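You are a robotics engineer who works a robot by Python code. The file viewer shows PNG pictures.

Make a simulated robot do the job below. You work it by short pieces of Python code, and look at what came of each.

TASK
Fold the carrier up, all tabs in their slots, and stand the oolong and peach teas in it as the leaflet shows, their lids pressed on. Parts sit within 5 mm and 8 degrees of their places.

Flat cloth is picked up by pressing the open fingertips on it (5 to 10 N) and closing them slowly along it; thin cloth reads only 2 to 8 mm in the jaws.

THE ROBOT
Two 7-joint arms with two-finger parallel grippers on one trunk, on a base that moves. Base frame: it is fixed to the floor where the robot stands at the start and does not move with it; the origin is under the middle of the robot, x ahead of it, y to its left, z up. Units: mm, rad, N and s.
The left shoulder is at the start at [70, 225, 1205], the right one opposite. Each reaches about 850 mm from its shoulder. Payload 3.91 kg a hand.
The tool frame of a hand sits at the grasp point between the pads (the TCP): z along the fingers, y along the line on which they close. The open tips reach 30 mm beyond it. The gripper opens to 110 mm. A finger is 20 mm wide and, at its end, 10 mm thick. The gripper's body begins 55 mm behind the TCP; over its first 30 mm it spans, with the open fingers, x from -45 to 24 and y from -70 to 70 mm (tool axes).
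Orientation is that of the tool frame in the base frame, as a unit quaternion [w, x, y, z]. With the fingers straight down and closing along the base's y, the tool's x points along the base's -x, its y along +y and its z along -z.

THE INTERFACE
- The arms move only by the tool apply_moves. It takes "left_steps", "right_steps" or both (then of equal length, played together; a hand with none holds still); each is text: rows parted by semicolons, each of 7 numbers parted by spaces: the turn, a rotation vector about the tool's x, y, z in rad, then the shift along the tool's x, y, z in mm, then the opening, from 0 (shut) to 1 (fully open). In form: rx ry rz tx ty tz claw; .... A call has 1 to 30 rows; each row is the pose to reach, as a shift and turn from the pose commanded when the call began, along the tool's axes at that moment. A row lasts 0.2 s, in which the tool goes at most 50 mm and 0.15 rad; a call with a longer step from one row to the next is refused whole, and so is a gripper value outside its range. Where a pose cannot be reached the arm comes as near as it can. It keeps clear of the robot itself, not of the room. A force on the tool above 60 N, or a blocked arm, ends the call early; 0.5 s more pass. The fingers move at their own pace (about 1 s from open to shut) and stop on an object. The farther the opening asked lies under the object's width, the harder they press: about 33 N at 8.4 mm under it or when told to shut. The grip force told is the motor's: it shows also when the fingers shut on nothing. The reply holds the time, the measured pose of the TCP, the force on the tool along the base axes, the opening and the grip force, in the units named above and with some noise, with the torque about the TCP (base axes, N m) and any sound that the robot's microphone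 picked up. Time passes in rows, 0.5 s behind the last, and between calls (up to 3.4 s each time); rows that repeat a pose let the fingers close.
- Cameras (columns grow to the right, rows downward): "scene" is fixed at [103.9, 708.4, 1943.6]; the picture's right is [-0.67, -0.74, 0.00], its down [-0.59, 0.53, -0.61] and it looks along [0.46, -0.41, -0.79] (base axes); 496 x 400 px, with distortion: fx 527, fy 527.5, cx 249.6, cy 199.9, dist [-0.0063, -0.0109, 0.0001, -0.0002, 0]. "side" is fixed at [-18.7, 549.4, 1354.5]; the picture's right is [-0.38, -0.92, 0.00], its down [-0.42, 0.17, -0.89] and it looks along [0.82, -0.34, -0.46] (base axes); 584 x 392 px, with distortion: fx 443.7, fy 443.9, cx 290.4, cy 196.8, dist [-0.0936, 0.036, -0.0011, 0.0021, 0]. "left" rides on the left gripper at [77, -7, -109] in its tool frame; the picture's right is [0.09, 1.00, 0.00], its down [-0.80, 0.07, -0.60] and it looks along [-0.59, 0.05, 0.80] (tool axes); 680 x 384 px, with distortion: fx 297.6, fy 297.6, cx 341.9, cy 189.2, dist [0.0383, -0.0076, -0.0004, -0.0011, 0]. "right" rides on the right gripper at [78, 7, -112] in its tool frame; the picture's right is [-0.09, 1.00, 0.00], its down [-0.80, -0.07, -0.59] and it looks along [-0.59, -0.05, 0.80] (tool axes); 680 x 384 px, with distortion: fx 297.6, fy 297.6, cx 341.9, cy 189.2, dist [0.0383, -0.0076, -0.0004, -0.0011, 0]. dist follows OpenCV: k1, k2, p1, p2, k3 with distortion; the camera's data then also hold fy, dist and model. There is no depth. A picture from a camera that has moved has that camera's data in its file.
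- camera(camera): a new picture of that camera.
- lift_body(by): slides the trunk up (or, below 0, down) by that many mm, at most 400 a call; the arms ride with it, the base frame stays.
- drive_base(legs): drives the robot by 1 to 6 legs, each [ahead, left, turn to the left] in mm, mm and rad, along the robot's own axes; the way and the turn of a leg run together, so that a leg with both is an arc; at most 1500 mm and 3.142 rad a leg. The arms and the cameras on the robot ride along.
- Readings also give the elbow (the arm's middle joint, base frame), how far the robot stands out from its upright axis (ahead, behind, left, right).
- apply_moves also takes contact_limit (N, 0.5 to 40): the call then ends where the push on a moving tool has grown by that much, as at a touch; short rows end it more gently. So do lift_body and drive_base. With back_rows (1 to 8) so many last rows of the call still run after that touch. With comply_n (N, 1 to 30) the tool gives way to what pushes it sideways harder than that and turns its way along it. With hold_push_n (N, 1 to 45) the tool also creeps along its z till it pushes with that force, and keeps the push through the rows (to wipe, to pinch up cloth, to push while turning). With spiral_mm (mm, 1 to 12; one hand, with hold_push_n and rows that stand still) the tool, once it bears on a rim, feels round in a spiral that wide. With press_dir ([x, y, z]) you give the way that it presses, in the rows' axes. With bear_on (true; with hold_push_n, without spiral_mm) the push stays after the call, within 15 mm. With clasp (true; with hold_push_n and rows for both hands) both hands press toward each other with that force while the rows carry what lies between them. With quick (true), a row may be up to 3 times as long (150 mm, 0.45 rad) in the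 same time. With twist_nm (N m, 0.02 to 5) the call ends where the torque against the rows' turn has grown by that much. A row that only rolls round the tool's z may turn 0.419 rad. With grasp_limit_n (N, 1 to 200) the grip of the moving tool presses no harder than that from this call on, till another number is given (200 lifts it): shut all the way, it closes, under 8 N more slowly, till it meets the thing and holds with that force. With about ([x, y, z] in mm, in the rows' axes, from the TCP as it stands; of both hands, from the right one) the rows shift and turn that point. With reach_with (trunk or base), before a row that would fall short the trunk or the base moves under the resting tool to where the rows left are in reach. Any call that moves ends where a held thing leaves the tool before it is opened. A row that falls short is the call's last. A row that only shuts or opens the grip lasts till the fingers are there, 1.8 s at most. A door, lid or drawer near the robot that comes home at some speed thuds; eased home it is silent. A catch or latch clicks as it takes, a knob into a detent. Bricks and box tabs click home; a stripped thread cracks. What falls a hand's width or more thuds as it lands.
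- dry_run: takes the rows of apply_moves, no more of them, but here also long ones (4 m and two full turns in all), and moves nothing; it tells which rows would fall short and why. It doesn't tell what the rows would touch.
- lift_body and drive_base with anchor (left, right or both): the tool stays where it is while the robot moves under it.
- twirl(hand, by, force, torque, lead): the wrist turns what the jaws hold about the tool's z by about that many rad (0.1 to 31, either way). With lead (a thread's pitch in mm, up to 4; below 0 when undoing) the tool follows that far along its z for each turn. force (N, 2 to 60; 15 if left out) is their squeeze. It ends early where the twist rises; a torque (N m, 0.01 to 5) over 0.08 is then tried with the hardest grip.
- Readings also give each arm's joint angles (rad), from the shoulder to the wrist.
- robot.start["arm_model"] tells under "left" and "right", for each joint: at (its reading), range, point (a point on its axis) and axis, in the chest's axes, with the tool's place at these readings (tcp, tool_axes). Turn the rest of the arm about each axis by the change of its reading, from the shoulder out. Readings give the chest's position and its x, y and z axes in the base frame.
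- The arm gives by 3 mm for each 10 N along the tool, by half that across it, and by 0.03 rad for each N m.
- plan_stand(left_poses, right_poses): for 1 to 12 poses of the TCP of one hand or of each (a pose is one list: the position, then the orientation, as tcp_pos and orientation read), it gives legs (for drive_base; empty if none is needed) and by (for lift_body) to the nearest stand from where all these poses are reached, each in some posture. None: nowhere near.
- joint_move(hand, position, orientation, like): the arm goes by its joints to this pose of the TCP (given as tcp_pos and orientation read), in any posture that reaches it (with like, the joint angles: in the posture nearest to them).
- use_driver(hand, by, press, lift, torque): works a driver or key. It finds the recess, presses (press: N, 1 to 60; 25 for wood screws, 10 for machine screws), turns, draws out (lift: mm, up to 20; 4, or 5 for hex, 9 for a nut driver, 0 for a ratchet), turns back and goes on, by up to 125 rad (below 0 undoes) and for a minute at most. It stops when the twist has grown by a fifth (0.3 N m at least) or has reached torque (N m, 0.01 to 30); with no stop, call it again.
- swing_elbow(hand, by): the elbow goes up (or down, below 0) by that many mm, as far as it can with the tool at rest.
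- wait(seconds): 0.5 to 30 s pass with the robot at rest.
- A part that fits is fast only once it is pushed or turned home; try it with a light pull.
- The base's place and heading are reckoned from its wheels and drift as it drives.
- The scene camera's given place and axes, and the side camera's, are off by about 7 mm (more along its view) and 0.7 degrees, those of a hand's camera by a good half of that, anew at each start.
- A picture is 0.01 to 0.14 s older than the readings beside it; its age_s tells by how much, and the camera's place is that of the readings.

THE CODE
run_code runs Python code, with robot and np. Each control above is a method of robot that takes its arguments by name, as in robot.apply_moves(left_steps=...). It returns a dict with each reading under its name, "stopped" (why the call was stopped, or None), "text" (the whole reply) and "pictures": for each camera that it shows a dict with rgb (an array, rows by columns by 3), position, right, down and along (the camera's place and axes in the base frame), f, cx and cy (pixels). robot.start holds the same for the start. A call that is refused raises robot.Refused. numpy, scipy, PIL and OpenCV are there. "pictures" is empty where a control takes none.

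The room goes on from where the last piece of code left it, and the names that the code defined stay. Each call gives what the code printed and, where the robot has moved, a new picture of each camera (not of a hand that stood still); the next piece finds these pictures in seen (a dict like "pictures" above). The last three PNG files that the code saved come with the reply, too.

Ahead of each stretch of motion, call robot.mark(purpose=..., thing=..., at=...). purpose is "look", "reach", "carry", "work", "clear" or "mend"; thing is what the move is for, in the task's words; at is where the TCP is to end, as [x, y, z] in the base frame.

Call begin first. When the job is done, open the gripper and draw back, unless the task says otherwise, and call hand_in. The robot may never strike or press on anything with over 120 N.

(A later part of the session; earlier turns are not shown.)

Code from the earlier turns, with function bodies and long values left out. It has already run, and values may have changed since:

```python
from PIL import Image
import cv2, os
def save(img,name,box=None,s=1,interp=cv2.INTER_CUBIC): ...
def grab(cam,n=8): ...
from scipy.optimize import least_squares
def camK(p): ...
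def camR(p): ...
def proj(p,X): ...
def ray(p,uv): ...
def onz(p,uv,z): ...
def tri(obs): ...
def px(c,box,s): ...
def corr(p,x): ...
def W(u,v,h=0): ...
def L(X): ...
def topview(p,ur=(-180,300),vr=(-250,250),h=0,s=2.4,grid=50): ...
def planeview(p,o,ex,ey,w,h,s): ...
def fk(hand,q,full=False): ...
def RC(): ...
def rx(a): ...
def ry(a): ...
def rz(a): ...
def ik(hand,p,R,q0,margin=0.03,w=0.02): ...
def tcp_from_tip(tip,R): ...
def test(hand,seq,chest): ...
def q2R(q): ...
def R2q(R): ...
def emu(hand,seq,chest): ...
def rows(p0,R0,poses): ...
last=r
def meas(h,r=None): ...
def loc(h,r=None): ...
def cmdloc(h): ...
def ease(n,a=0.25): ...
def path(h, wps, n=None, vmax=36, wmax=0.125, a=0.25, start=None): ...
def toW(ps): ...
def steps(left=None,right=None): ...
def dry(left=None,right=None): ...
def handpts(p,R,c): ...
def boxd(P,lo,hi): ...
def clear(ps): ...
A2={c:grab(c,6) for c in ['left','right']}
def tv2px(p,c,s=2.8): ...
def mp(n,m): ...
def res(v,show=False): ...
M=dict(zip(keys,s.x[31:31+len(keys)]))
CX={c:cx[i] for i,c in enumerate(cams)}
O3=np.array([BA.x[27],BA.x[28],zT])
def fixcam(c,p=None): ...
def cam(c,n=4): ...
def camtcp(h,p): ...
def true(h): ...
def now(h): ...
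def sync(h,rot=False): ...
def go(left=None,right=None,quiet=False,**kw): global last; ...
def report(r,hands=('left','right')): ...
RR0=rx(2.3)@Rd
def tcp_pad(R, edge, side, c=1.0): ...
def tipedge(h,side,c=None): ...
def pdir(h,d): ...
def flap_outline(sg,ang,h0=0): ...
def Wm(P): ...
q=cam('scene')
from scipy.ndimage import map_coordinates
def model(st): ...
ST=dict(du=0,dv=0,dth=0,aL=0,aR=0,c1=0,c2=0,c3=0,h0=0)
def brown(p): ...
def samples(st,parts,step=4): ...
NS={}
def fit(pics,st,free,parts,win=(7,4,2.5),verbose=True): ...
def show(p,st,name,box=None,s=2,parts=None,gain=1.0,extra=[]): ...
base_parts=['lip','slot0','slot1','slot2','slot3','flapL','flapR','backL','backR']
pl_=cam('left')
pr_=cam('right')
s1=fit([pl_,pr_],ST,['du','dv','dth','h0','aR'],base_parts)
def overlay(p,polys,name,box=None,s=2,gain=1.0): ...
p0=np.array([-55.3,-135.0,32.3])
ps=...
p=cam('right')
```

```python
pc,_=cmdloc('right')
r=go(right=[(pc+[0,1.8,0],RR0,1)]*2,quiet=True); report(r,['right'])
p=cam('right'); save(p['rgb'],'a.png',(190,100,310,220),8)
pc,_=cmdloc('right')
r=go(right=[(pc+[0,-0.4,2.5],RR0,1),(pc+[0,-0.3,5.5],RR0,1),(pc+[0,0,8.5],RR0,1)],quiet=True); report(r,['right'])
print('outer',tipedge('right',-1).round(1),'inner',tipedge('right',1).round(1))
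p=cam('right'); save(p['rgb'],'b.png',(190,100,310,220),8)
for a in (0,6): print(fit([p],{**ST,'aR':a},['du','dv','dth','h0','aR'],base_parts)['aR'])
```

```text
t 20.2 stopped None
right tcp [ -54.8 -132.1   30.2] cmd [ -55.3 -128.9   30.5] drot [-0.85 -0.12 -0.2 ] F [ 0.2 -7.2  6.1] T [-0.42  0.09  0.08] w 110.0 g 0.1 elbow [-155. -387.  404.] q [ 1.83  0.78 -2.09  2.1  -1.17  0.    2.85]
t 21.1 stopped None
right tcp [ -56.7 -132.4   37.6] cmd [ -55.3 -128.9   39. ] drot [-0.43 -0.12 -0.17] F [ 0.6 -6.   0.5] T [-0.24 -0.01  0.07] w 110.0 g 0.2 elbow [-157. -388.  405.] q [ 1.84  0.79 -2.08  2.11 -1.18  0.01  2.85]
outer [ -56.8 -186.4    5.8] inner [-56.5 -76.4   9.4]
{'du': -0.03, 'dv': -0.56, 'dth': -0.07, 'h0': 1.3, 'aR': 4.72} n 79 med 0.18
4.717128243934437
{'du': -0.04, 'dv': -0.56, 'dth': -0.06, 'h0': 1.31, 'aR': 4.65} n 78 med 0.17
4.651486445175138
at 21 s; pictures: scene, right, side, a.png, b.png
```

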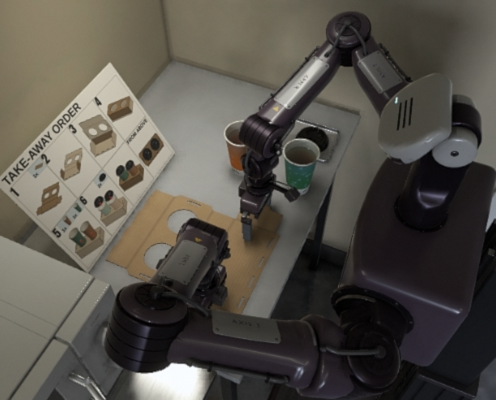

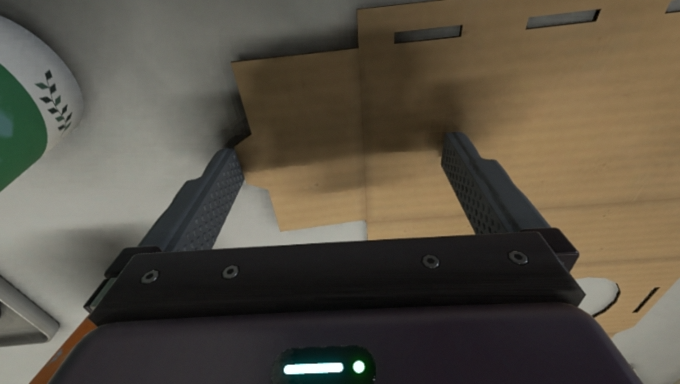

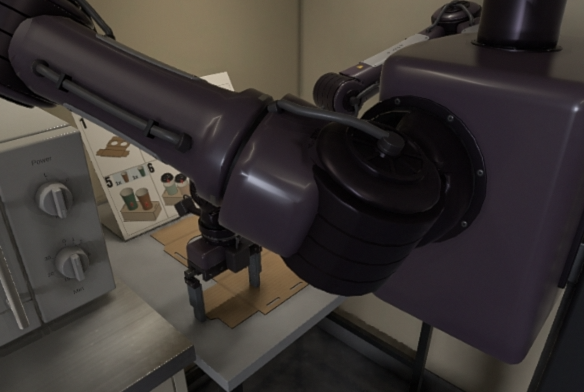

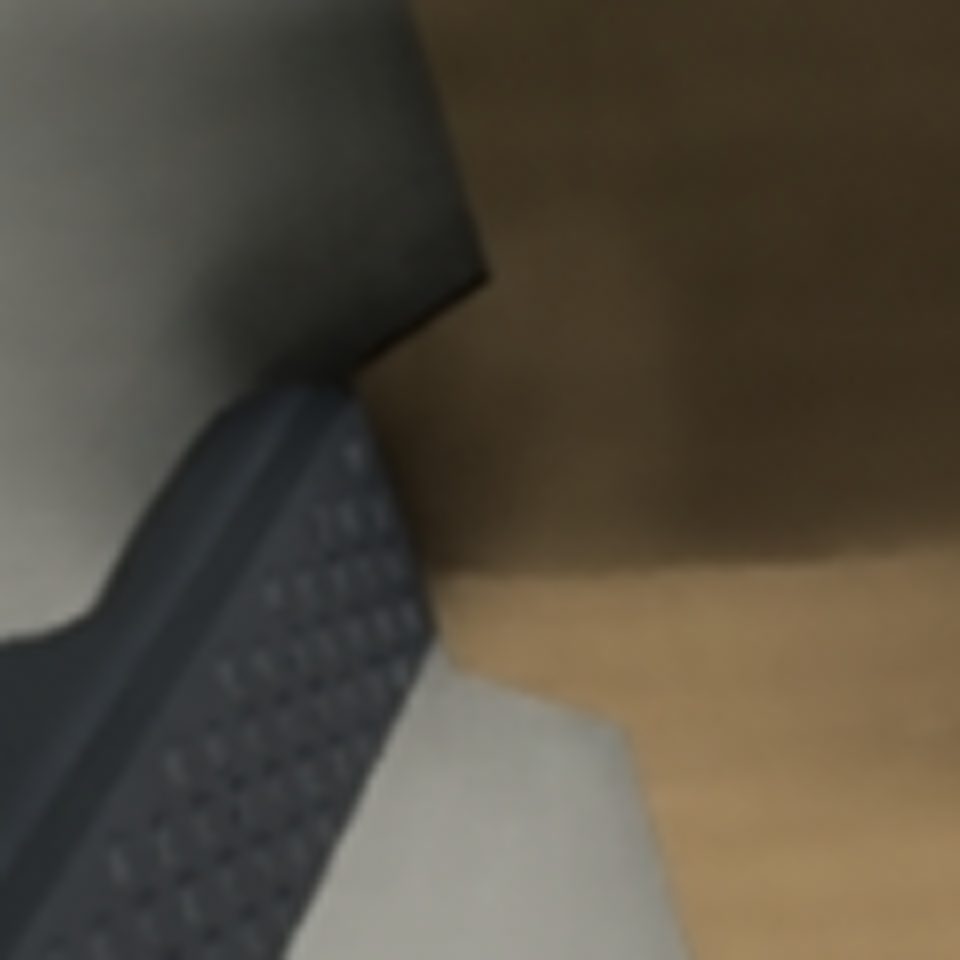

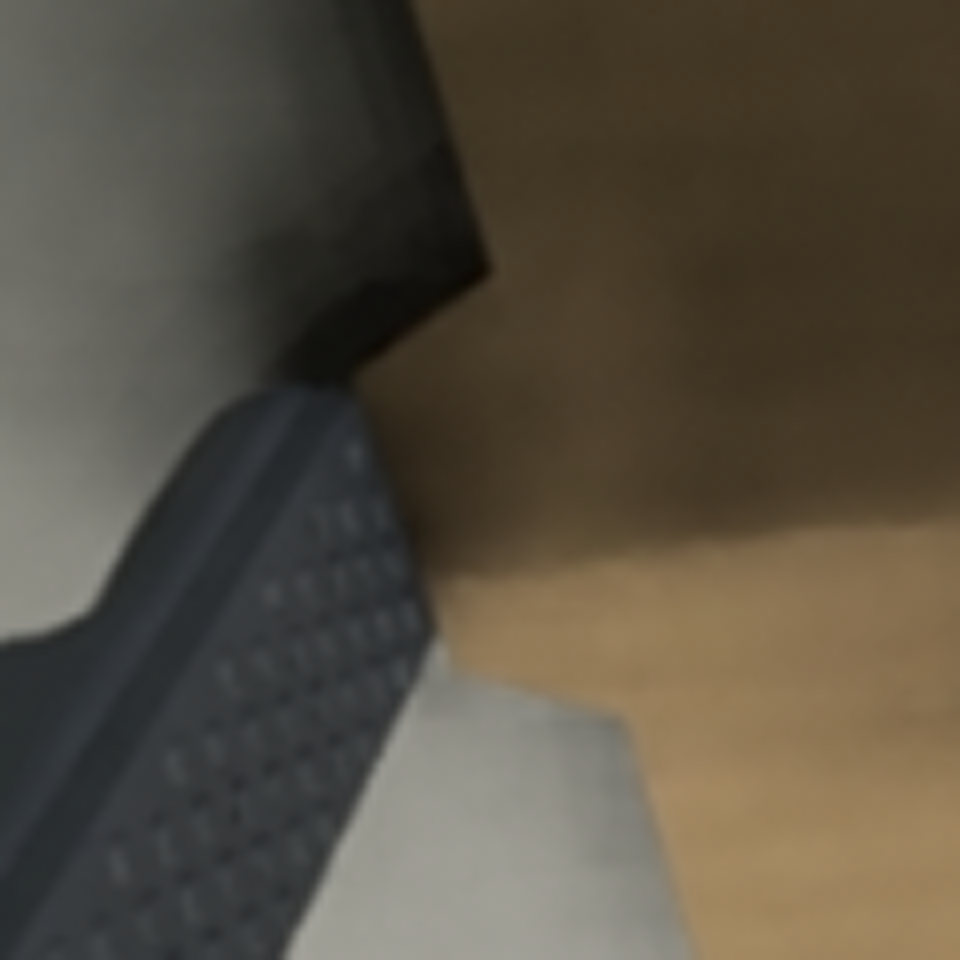

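```python
pc,Rc=cmdloc('right'); e0=pc+Rc@np.array([0,-55,30.]); print(e0)
def arcR(t,pitch,t0=4.7,e0=e0):
    t=np.radians(t); t0=np.radians(t0); R=ry(pitch)@RR0
    e=e0+[0,68.5*(np.cos(t0)-np.cos(t))-0.7*(np.sin(t)-np.sin(t0)),68.5*(np.sin(t)-np.sin(t0))]
    return (tcp_pad(R,e,-1),R,1)
for sg in (1,-1):
    ps=[arcR(4.7+13.3*s,sg*20*s) for s in ease(5,0.3)]+[arcR(t,sg*20) for t in (40,60,80)]
    ps+=[(ps[-1][0]+[0,45,-15],ps[-1][1],1)]
    dry(right=ps); print(clear(ps))
    q=np.array(last['right_joint angles']); ch=np.array(last['chest position']); Rch=np.array(last['chest axes']).T
    for p_,R_,_ in ps[4:]:
        q,e,er=ik('right',Rch.T@(W(*p_)-ch),Rch.T@RC()@R_,q); print(sg,round(e,1),q.round(2))
```

```text
[ -55.3        -182.65173796    6.81691956]
dry: every row is in reach
{'mw': 250, 'counter': 226, 'table': 11, 'leaflet': 246, 'wall': 415, 'green': 40, 'orange': 37}
1 0.0 [ 1.81  0.62 -2.06  1.76 -1.32  0.46  2.67]
1 0.0 [ 1.85  0.6  -2.02  1.77 -1.35  0.5   2.7 ]
1 0.0 [ 1.87  0.56 -1.99  1.77 -1.37  0.53  2.74]
1 0.0 [ 1.87  0.5  -1.96  1.75 -1.37  0.55  2.78]
1 0.0 [ 1.81  0.38 -1.94  1.68 -1.33  0.54  2.85]
dry: right hand would fall short: row 7, 8, 9 (row 7: joint 5, 7 at its end (1 is at the shoulder); short by 22.0 mm and 0.0 rad; another posture of the arm reaches the last pose; with reach_with the robot looks for a place from which the rows are in reach)
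{'mw': 258, 'counter': 226, 'table': 11, 'leaflet': 260, 'wall': 415, 'green': 35, 'orange': 60}
-1 0.0 [ 1.86  0.87 -2.09  2.36 -1.13 -0.42  2.97]
-1 2.6 [ 1.5   0.91 -1.61  2.35 -1.44 -0.43  2.97]
-1 10.3 [ 1.54  0.88 -1.59  2.34 -1.44 -0.38  2.97]
-1 17.7 [ 1.54  0.83 -1.57  2.31 -1.44 -0.35  2.97]
-1 26.1 [ 1.44  0.68 -1.54  2.2  -1.44 -0.43  2.97]
at 21 s; pictures: scene, side
```

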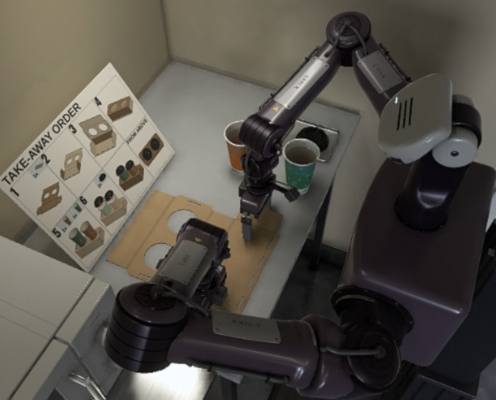

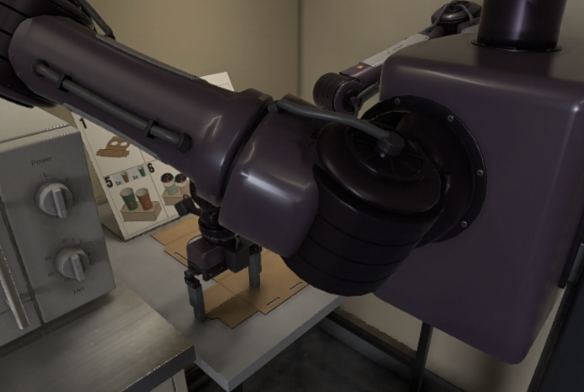

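```python
ps=[arcR(4.7+13.3*s,20*s) for s in ease(6,0.3)]
robot.mark(purpose='work',thing='right end flap',at=[float(x) for x in W(*ps[-1][0])])
r=go(right=ps,quiet=True); report(r,['right'])
print('outer',tipedge('right',-1).round(1),'inner',tipedge('right',1).round(1))
p=cam('right'); save(p['rgb'],'b.png',(190,100,310,220),8)
for a in (0,12,18): s1=fit([p],{**ST,'aR':a},['du','dv','dth','h0','aR'],base_parts)
show(p,s1,'a.png')
```

```text
t 22.6 stopped None
right tcp [ -45.1 -128.9   52. ] cmd [ -44.3 -125.9   52.6] drot [-0.45 -0.25 -0.12] F [ 0.1 -8.   0.3] T [-0.25 -0.05  0.06] w 110.0 g 0.1 elbow [-130. -353.  403.] q [ 1.81  0.64 -2.05  1.79 -1.33  0.44  2.69]
outer [ -56.1 -182.9   22.1] inner [-54.3 -73.   25.4]
{'du': 0.37, 'dv': 0.76, 'dth': -0.12, 'h0': 0.55, 'aR': 15.36} n 78 med 0.4
{'du': 0.44, 'dv': 0.82, 'dth': -0.15, 'h0': 0.92, 'aR': 14.85} n 76 med 0.35
{'du': 0.44, 'dv': 0.83, 'dth': -0.15, 'h0': 0.91, 'aR': 14.86} n 76 med 0.34
at 23 s; pictures: scene, right, side, b.png, a.png
```

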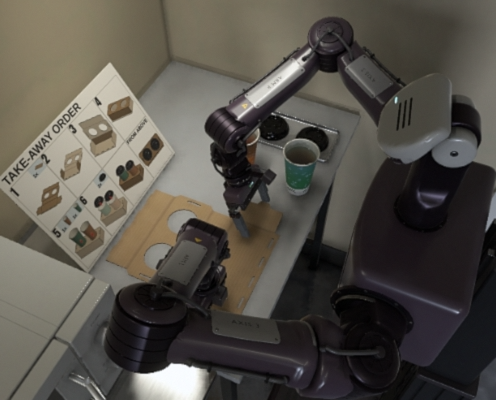

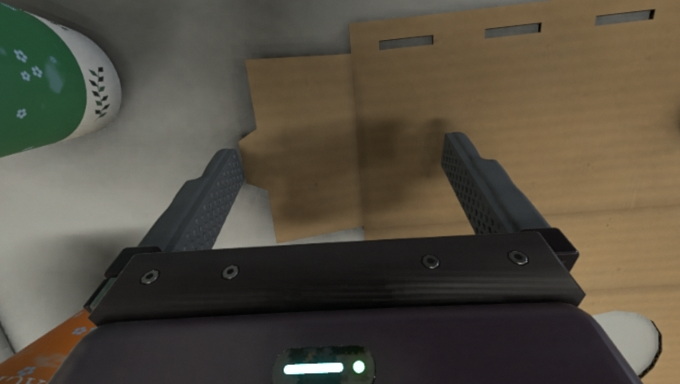

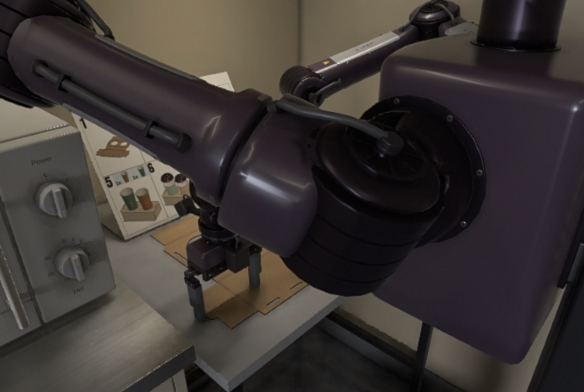

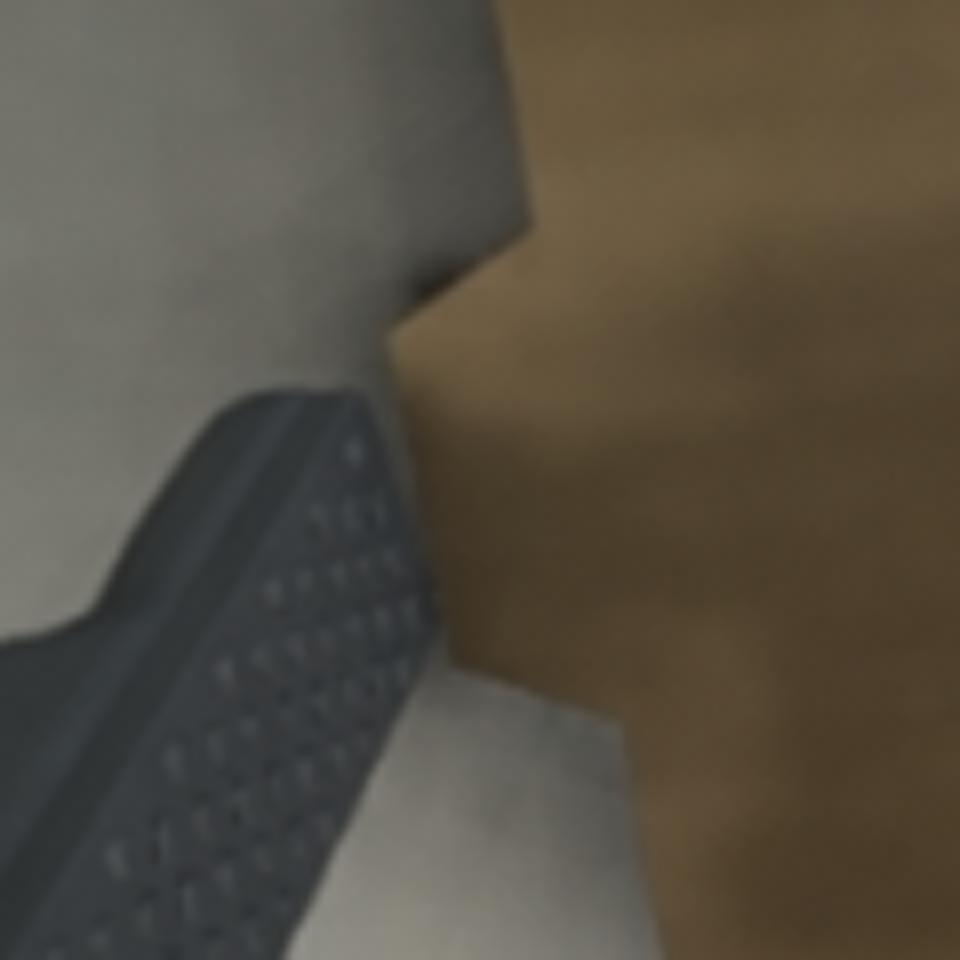

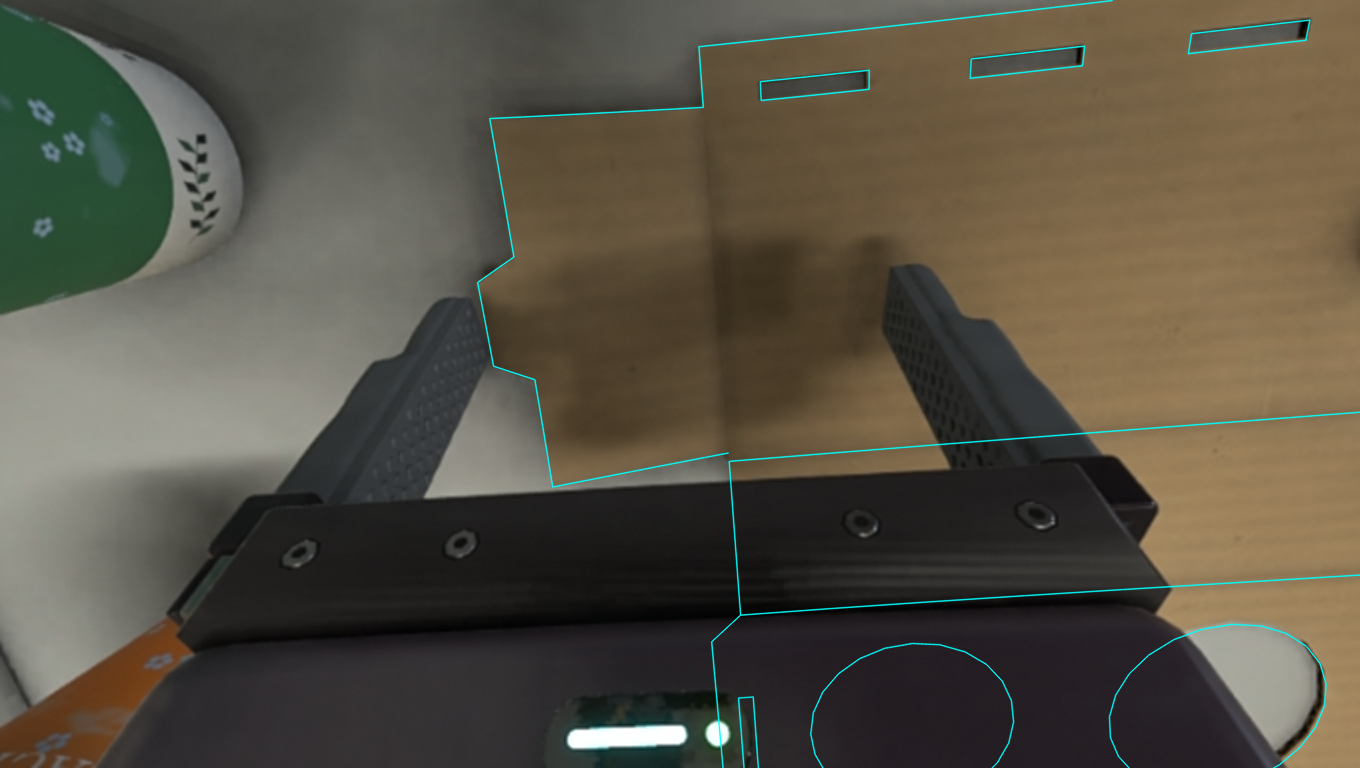

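```python
RP=ry(20)@RR0; corner=np.array([-10,-55,30.])
pc,Rc=cmdloc('right'); c0=pc+Rc@corner; HV,HH=-117.3,1.2
t0=np.degrees(np.arctan2(c0[2]-HH,HV-c0[1])); r0=np.hypot(c0[2]-HH,HV-c0[1]); print(c0,t0,r0)
def arcC(t,rad,R=RP):
    t=np.radians(t); return (np.array([c0[0],HV-rad*np.cos(t),HH+rad*np.sin(t)])-R@corner,R,1)
ps=[arcC(t0+(41-t0)*s,r0-0.6*s) for s in ease(6,0.3)]; ps+=[ps[-1]]*2
robot.mark(purpose='work',thing='right end flap',at=[float(x) for x in W(*ps[-1][0])])
r=go(right=ps,quiet=True); report(r,['right'])
def meanF(r,h): return RC().T@np.array(r[h+'_mean force'])
p_,R_=now('right'); cc=p_+R_@corner; ta=np.arctan2(cc[2]-HH,HV-cc[1]); F=meanF(r,'right')
print('corner',cc.round(1),np.degrees(ta),np.hypot(cc[2]-HH,HV-cc[1]),'F',F.round(2),'radial',(-F[1]*np.cos(ta)+F[2]*np.sin(ta)).round(2),'tang',(F[1]*np.sin(ta)+F[2]*np.cos(ta)).round(2))
p=cam('right'); save(p['rgb'],'b.png',(190,100,310,220),8)
for a in (5,20,40): s1=fit([p],{**ST,'aR':a},['du','dv','dth','h0','aR'],base_parts)
show(p,s1,'a.png')
```

```text
[ -45.90307379 -179.68840326   18.9515944 ] 15.882831444985953 64.86472050006485
t 24.2 stopped None
right tcp [ -44.5 -117.2   77.3] cmd [ -44.3 -112.    77. ] drot [-1.02 -0.02 -0.28] F [ 0.2 -7.1  3.5] T [-0.43 -0.    0.04] w 110.0 g 0.1 elbow [-128. -343.  428.] q [ 1.88  0.59 -2.07  1.8  -1.32  0.51  2.73]
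  > left_mean force: [-3.11, 4.64, 13.47]
  > right_mean force: [3.16, -7.03, 2.64]
corner [ -46.4 -171.6   44.6] 38.641765572642086 69.49212853999704 F [-0.01 -7.71  2.64] radial 7.67 tang -2.75
{'du': 0.84, 'dv': -1.11, 'dth': -0.13, 'h0': 0.64, 'aR': 0.68} n 89 med 0.35
{'du': 0.82, 'dv': -1.02, 'dth': -0.17, 'h0': 0.59, 'aR': 39.2} n 125 med 0.22
{'du': 0.81, 'dv': -1.0, 'dth': -0.17, 'h0': 0.57, 'aR': 39.13} n 125 med 0.22
at 24 s; pictures: scene, right, side, b.png, a.png
```

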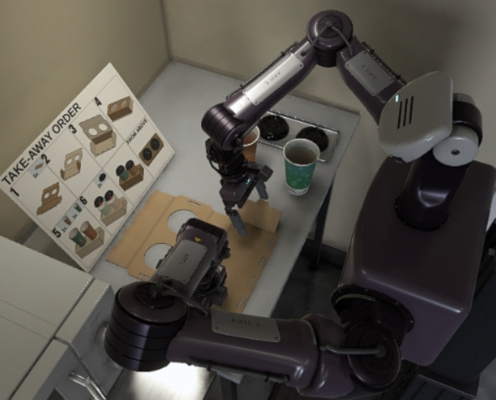

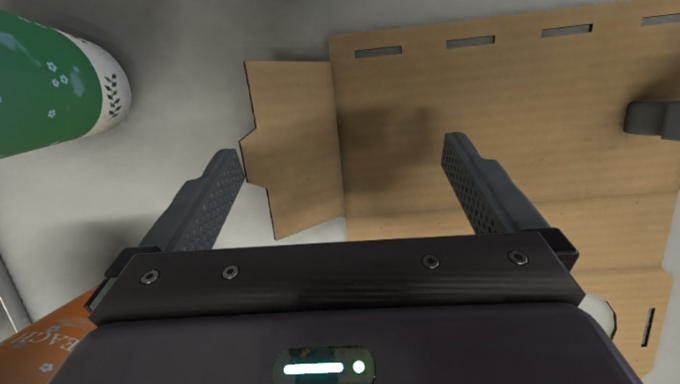

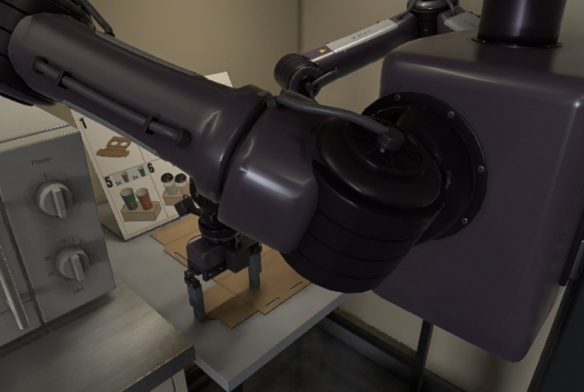

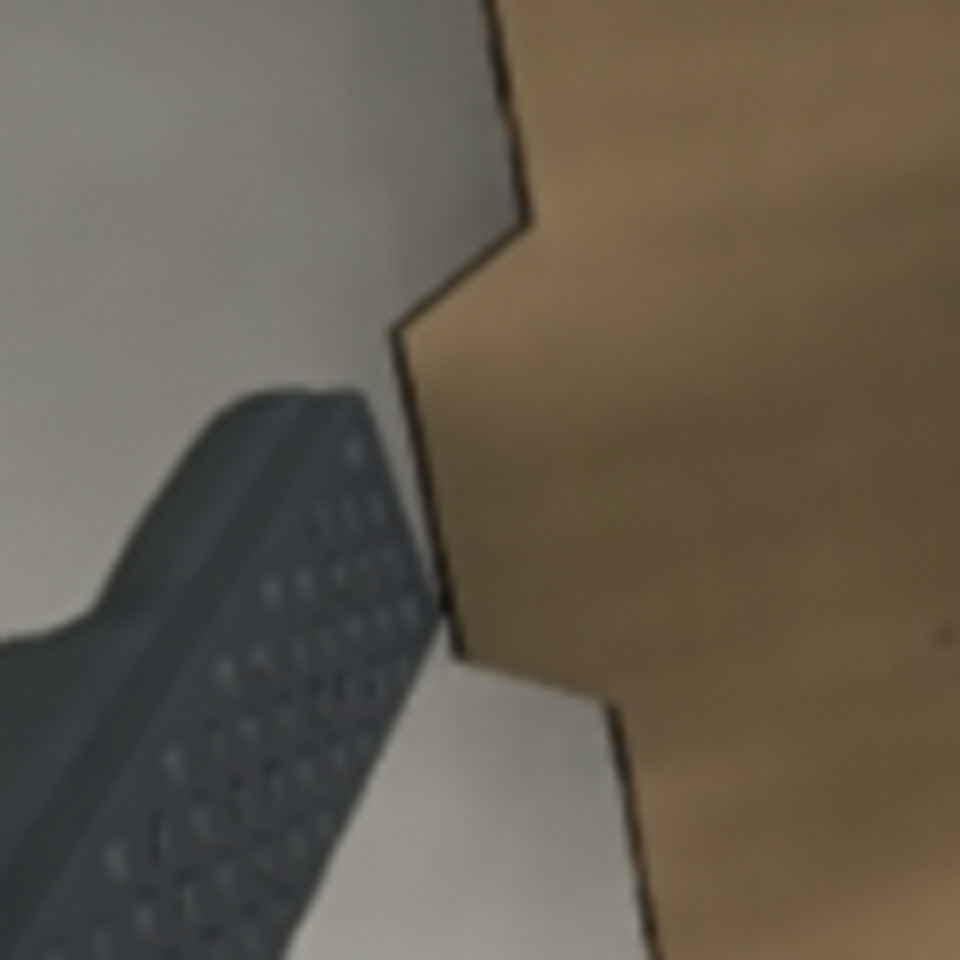

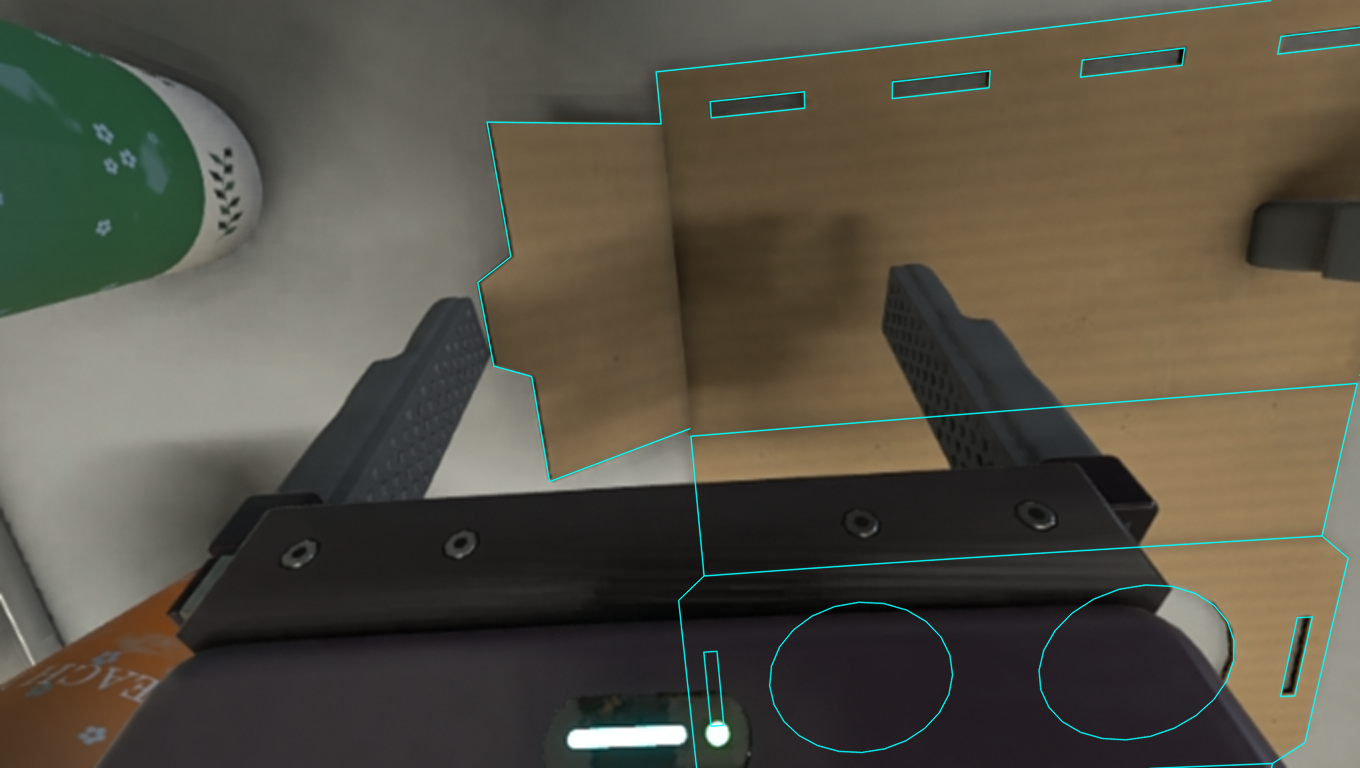

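```python
ps=[arcC(41+(84-41)*s,r0-0.6-0.7*s) for s in ease(7,0.3)]; ps+=[ps[-1]]*2
robot.mark(purpose='work',thing='right end flap',at=[float(x) for x in W(*ps[-1][0])])
r=go(right=ps,quiet=True); report(r,['right'])
p_,R_=now('right'); cc=p_+R_@corner; ta=np.arctan2(cc[2]-HH,HV-cc[1]); F=meanF(r,'right')
print('corner',cc.round(1),np.degrees(ta),np.hypot(cc[2]-HH,HV-cc[1]),'F',F.round(2),'radial',(-F[1]*np.cos(ta)+F[2]*np.sin(ta)).round(2),'tang',(F[1]*np.sin(ta)+F[2]*np.cos(ta)).round(2))
p=cam('right'); save(p['rgb'],'b.png',(190,100,310,220),8)
s1=fit([p],{**ST,'aR':np.degrees(ta)},['du','dv','dth','h0','aR'],base_parts)
show(p,s1,'a.png')
```

```text
t 26.1 stopped None
right tcp [-44.3 -69.7  99.8] cmd [-44.3 -70.2  98.1] drot [-1.45  0.06 -0.36] F [-1.5 -4.  12.4] T [-0.78  0.05 -0.1 ] w 110.0 g 0.0 elbow [-116. -304.  453.] q [ 1.96  0.46 -2.07  1.79 -1.27  0.62  2.85]
  > left_mean force: [-1.06, 2.53, 12.94]
  > right_mean force: [-0.1, -3.67, 12.67]
corner [ -46.3 -124.3   67.5] 84.01446145225921 66.66492453940087 F [-1.6  -3.3  12.67] radial 12.95 tang -1.97
{'du': 0.56, 'dv': 1.82, 'dth': -0.06, 'h0': -0.99, 'aR': 83.19} n 184 med 0.24
at 26 s; pictures: scene, right, side, b.png, a.png
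```

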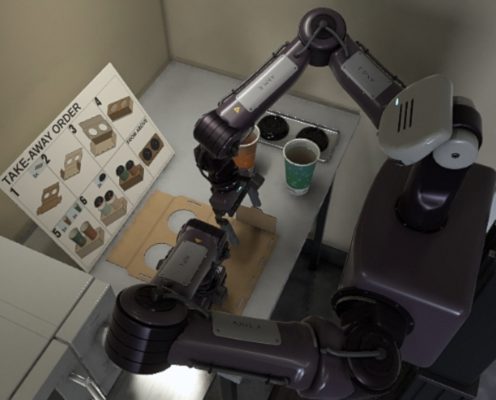

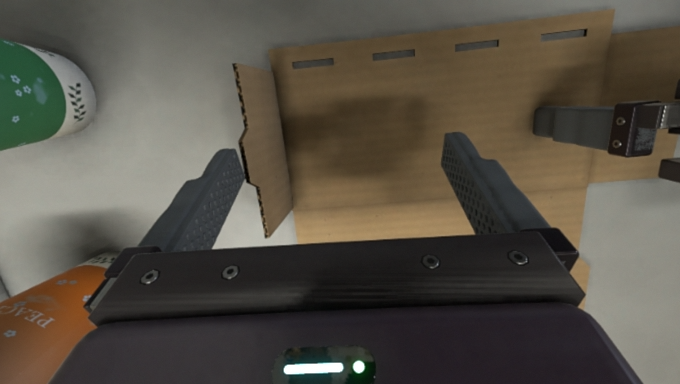

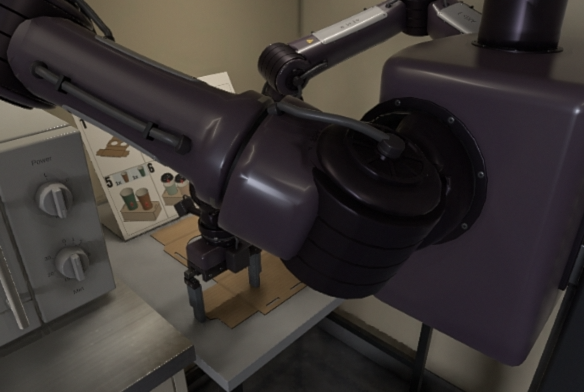

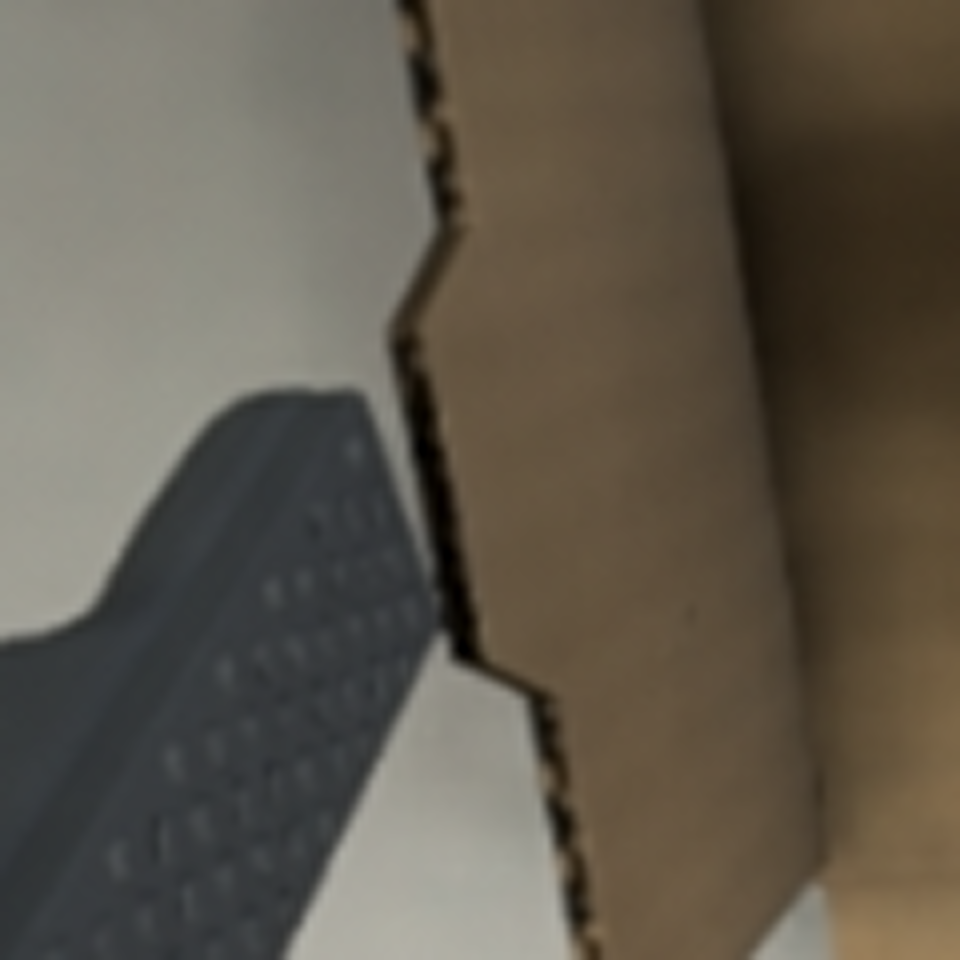

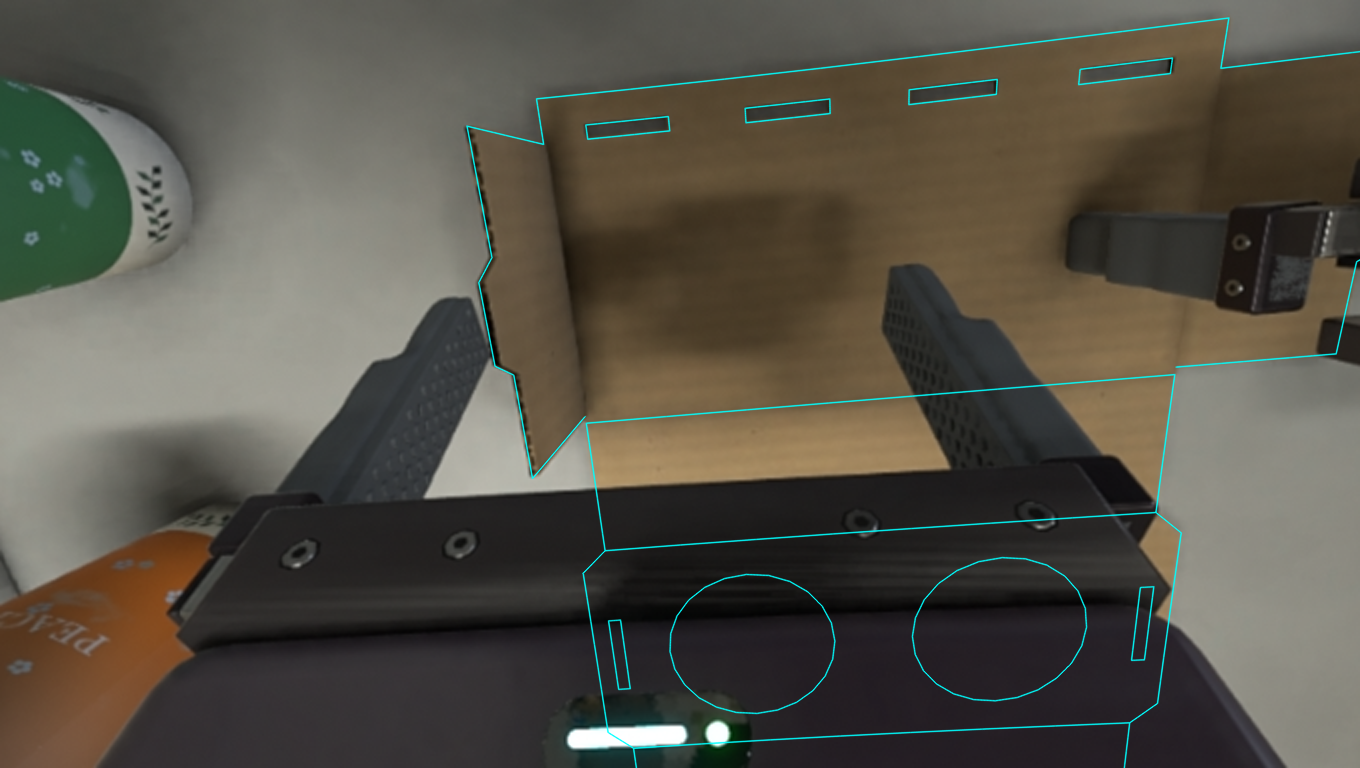

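```python
ps=[arcC(84+(107-84)*s,r0-1.3+1.5*s) for s in ease(5,0.3)]; ps+=[ps[-1]]
robot.mark(purpose='work',thing='right end flap',at=[float(x) for x in W(*ps[-1][0])])
r=go(right=ps,quiet=True); report(r,['right'])
p=cam('right'); save(p['rgb'],'b.png',(190,100,310,220),8)
s1=fit([p],{**ST,'aR':106},['du','dv','dth','h0','aR'],base_parts); aRmax=s1['aR']
pc,Rc=cmdloc('right')
ps=path('right',[(pc+[0,-6,9],Rc,1),(pc+[0,-32,10],Rc,1)],n=5,a=0.35)
r=go(right=ps,quiet=True); report(r,['right'])
p=cam('right')
for a in (75,85,95): s1=fit([p],{**ST,'aR':a},['du','dv','dth','h0','aR'],base_parts)
show(p,s1,'a.png')
```

```text
t 27.4 stopped None
right tcp [-44.1 -41.5  99.9] cmd [-44.3 -44.5  97.1] drot [-0.94 -0.02 -0.25] F [-0.6  1.9  9.2] T [-0.49  0.06 -0.05] w 109.7 g 0.1 elbow [-108. -284.  447.] q [ 1.94  0.4  -2.04  1.76 -1.26  0.62  2.9 ]
{'du': 1.24, 'dv': 0.1, 'dth': -0.04, 'h0': 2.87, 'aR': 109.35} n 185 med 0.26
t 29.0 stopped None
right tcp [-44.  -75.8 106.5] cmd [-44.3 -76.5 107.1] drot [-0.01 -0.11 -0.14] F [ 0.4 -1.1  0.4] T [-0.04  0.02  0.01] w 110.1 g 0.0 elbow [-123. -314.  455.] q [ 1.98  0.49 -2.07  1.81 -1.26  0.62  2.83]
{'du': 0.86, 'dv': 0.57, 'dth': -0.08, 'h0': -0.13, 'aR': 76.28} n 159 med 0.21
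{'du': 0.9, 'dv': 0.54, 'dth': -0.06, 'h0': -0.03, 'aR': 67.81} n 181 med 0.18
{'du': 0.88, 'dv': 0.56, 'dth': -0.07, 'h0': -0.08, 'aR': 100.76} n 168 med 0.16
at 29 s; pictures: scene, right, side, b.png, a.png
```

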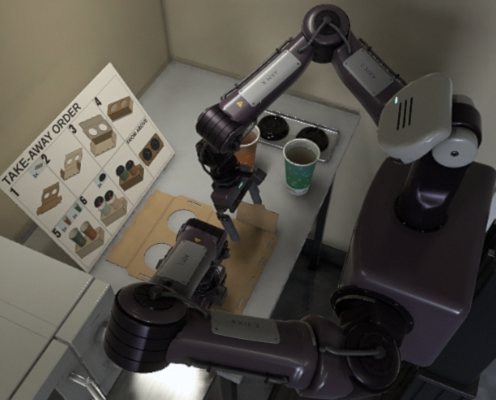

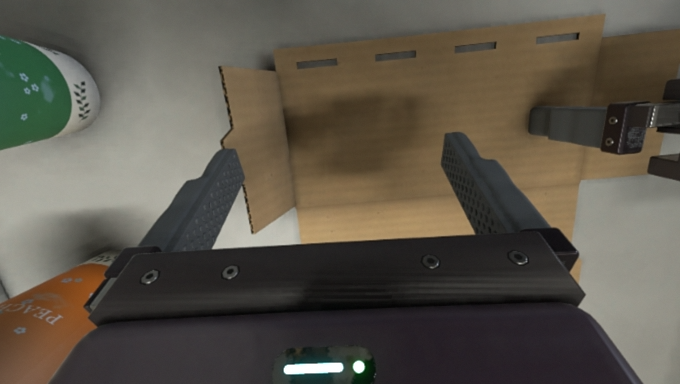

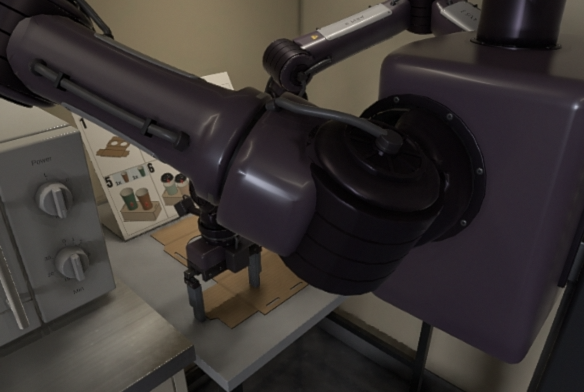

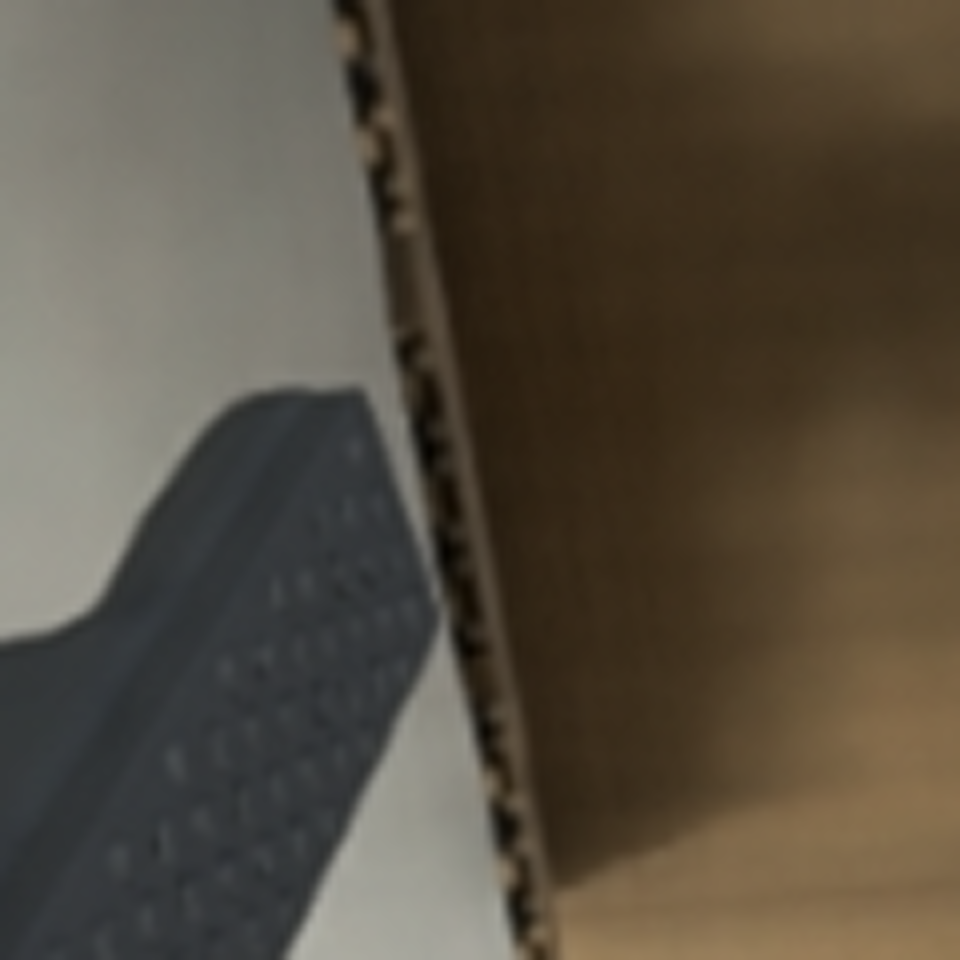

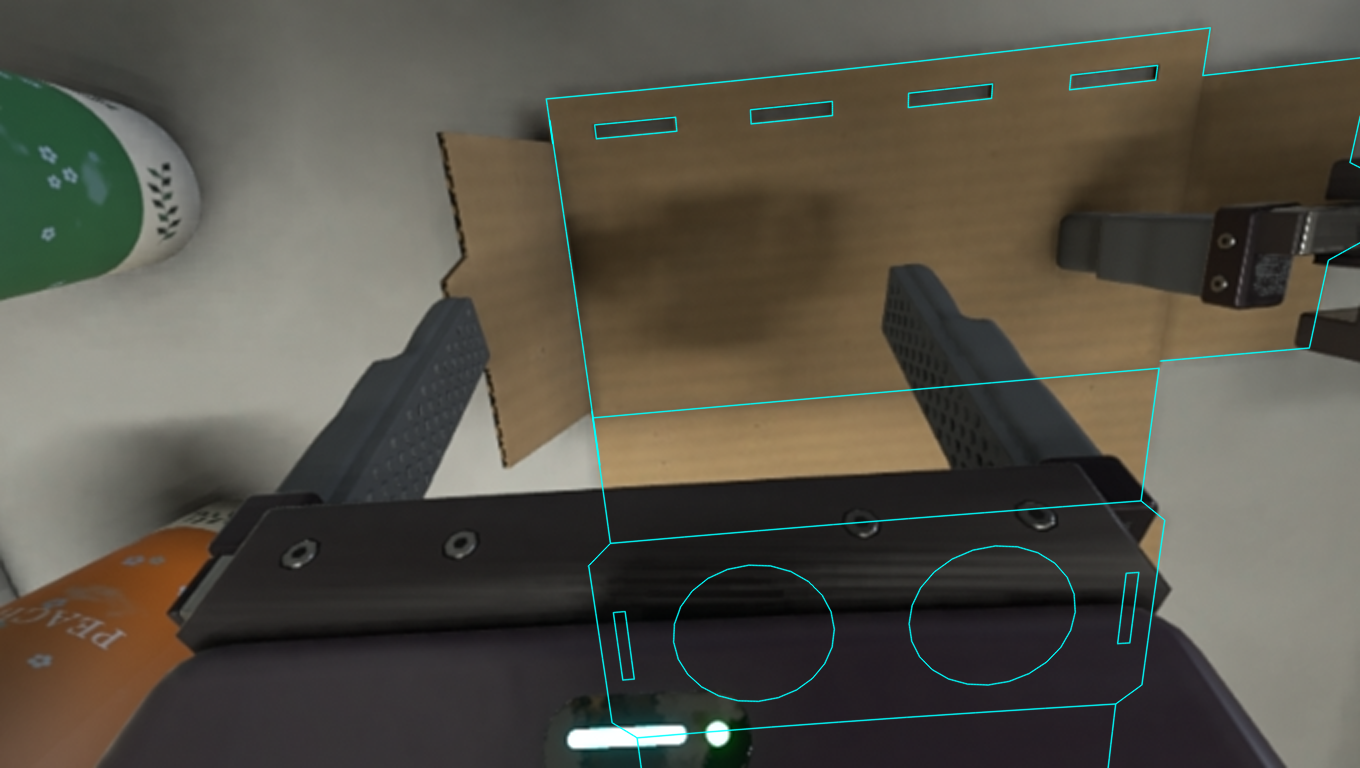

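```python
def flapang(p,sg,a0s,st=None,verbose=True):
    key='aL' if sg>0 else 'aR'; part='flapL' if sg>0 else 'flapR'
    st=fit([p],st or ST,['du','dv','dth','h0'],['lip','slot0','slot1','slot2','slot3','backL','backR'],verbose=verbose)
    best=None
    for a in a0s:
        s1=fit([p],{**st,key:a},[key],[part],verbose=False)
        X,T=samples(s1,[part]); uv=proj(p,Wm(X)); b=brown(p); gy,gx=np.gradient(b); g=np.hypot(gx,gy)
        sc=np.nansum(map_coordinates(g,[uv[:,1],uv[:,0]],order=1))
        if verbose: print(a,round(s1[key],2),round(sc,2))
        if best is None or sc>best[0]: best=(sc,s1)
    return best[1]
s1=flapang(p,-1,(60,68,76)); show(p,s1,'a.png',(190,30,350,250),5,parts=['flapR','lip','backR'])
```

```text
{'du': 0.9, 'dv': 0.52, 'dth': -0.09, 'h0': -0.06} n 121 med 0.23
60 67.79 2.19
68 67.79 2.19
76 67.79 2.19
at 29 s; pictures: a.png
```

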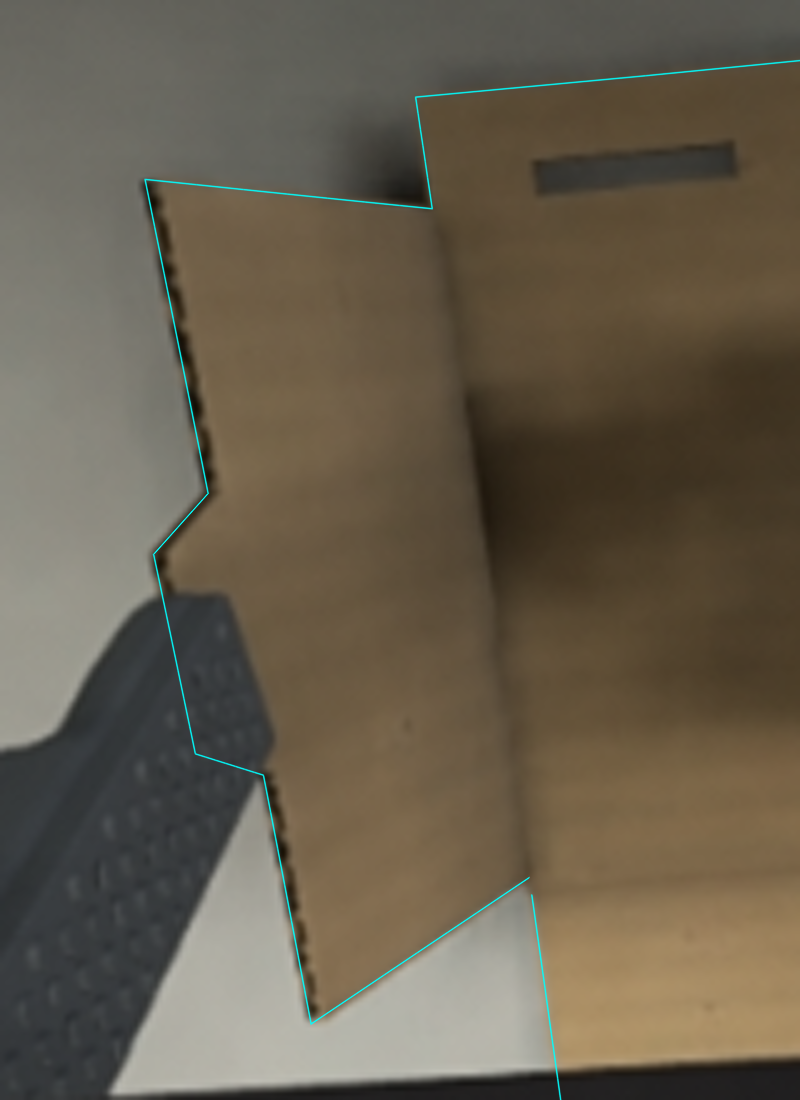

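```python
def cR(v,h,u=-50.,R=RP): return (np.array([u,v,h])-R@corner,R,1)
def onface(sg,t,rad=52,off=1.0,hv=117.4,hh=1.2):
    t=np.radians(t); return sg*(hv+rad*np.cos(t)+off*np.sin(t)), hh+rad*np.sin(t)-off*np.cos(t)
wps=[cR(-150,70),cR(-152,56),cR(-135,53),cR(*onface(-1,90)),cR(*onface(-1,110)),cR(*onface(-1,131))]
ps=path('right',wps,vmax=13,a=0.15); ps+=[ps[-1]]
print(len(ps),clear(ps)); 
robot.mark(purpose='work',thing='right end flap',at=[float(x) for x in W(*ps[-1][0])])
r=go(right=ps,quiet=True); report(r,['right'])
p_,R_=now('right'); cc=p_+R_@corner; print('corner',cc.round(1),np.degrees(np.arctan2(cc[2]-1.2,-117.4-cc[1]))+1.1)
p=cam('right'); s1=flapang(p,-1,(125,130)); show(p,s1,'b.png',(190,30,400,250),4,parts=['flapR','lip','backR'])
ps=path('right',[cR(*onface(-1,110,53)),cR(*onface(-1,90,54)),cR(-130,55)],vmax=13,a=0.3)
r=go(right=ps,quiet=True); report(r,['right'])
p=cam('right'); s1=flapang(p,-1,(80,85,90)); show(p,s1,'a.png',(190,30,350,250),5,parts=['flapR','lip','backR'])
```

```text
11 {'mw': 253, 'counter': 227, 'table': 44, 'leaflet': 261, 'wall': 446, 'green': 80, 'orange': 72}
t 31.2 stopped None
right tcp [-48.9 -30.9  74.8] cmd [-48.4 -30.3  74.8] drot [-0.35 -0.   -0.15] F [-0.7 -2.3  0.4] T [-0.14 -0.01  0.05] w 110.1 g 0.0 elbow [-100. -275.  432.] q [ 1.88  0.36 -2.04  1.74 -1.21  0.56  2.93]
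corner [-50.7 -84.9  41.5] 129.98897043993324
{'du': 0.23, 'dv': -0.96, 'dth': -0.16, 'h0': 0.08} n 95 med 0.25
125 123.43 0.72
130 133.08 1.15
t 32.7 stopped None
right tcp [-50.2 -74.4  87.4] cmd [-48.4 -76.2  88.7] drot [ 0.02 -0.16 -0.16] F [-0.1  1.6  0.7] T [-0.01 -0.02  0.03] w 110.1 g 0.1 elbow [-119. -317.  442.] q [ 1.92  0.5  -2.07  1.82 -1.25  0.56  2.84]
{'du': 0.11, 'dv': 1.18, 'dth': -0.12, 'h0': -0.32} n 117 med 0.23
80 85.79 2.3
85 85.48 2.39
90 85.5 2.39
at 33 s; pictures: scene, right, side, b.png, a.png
```

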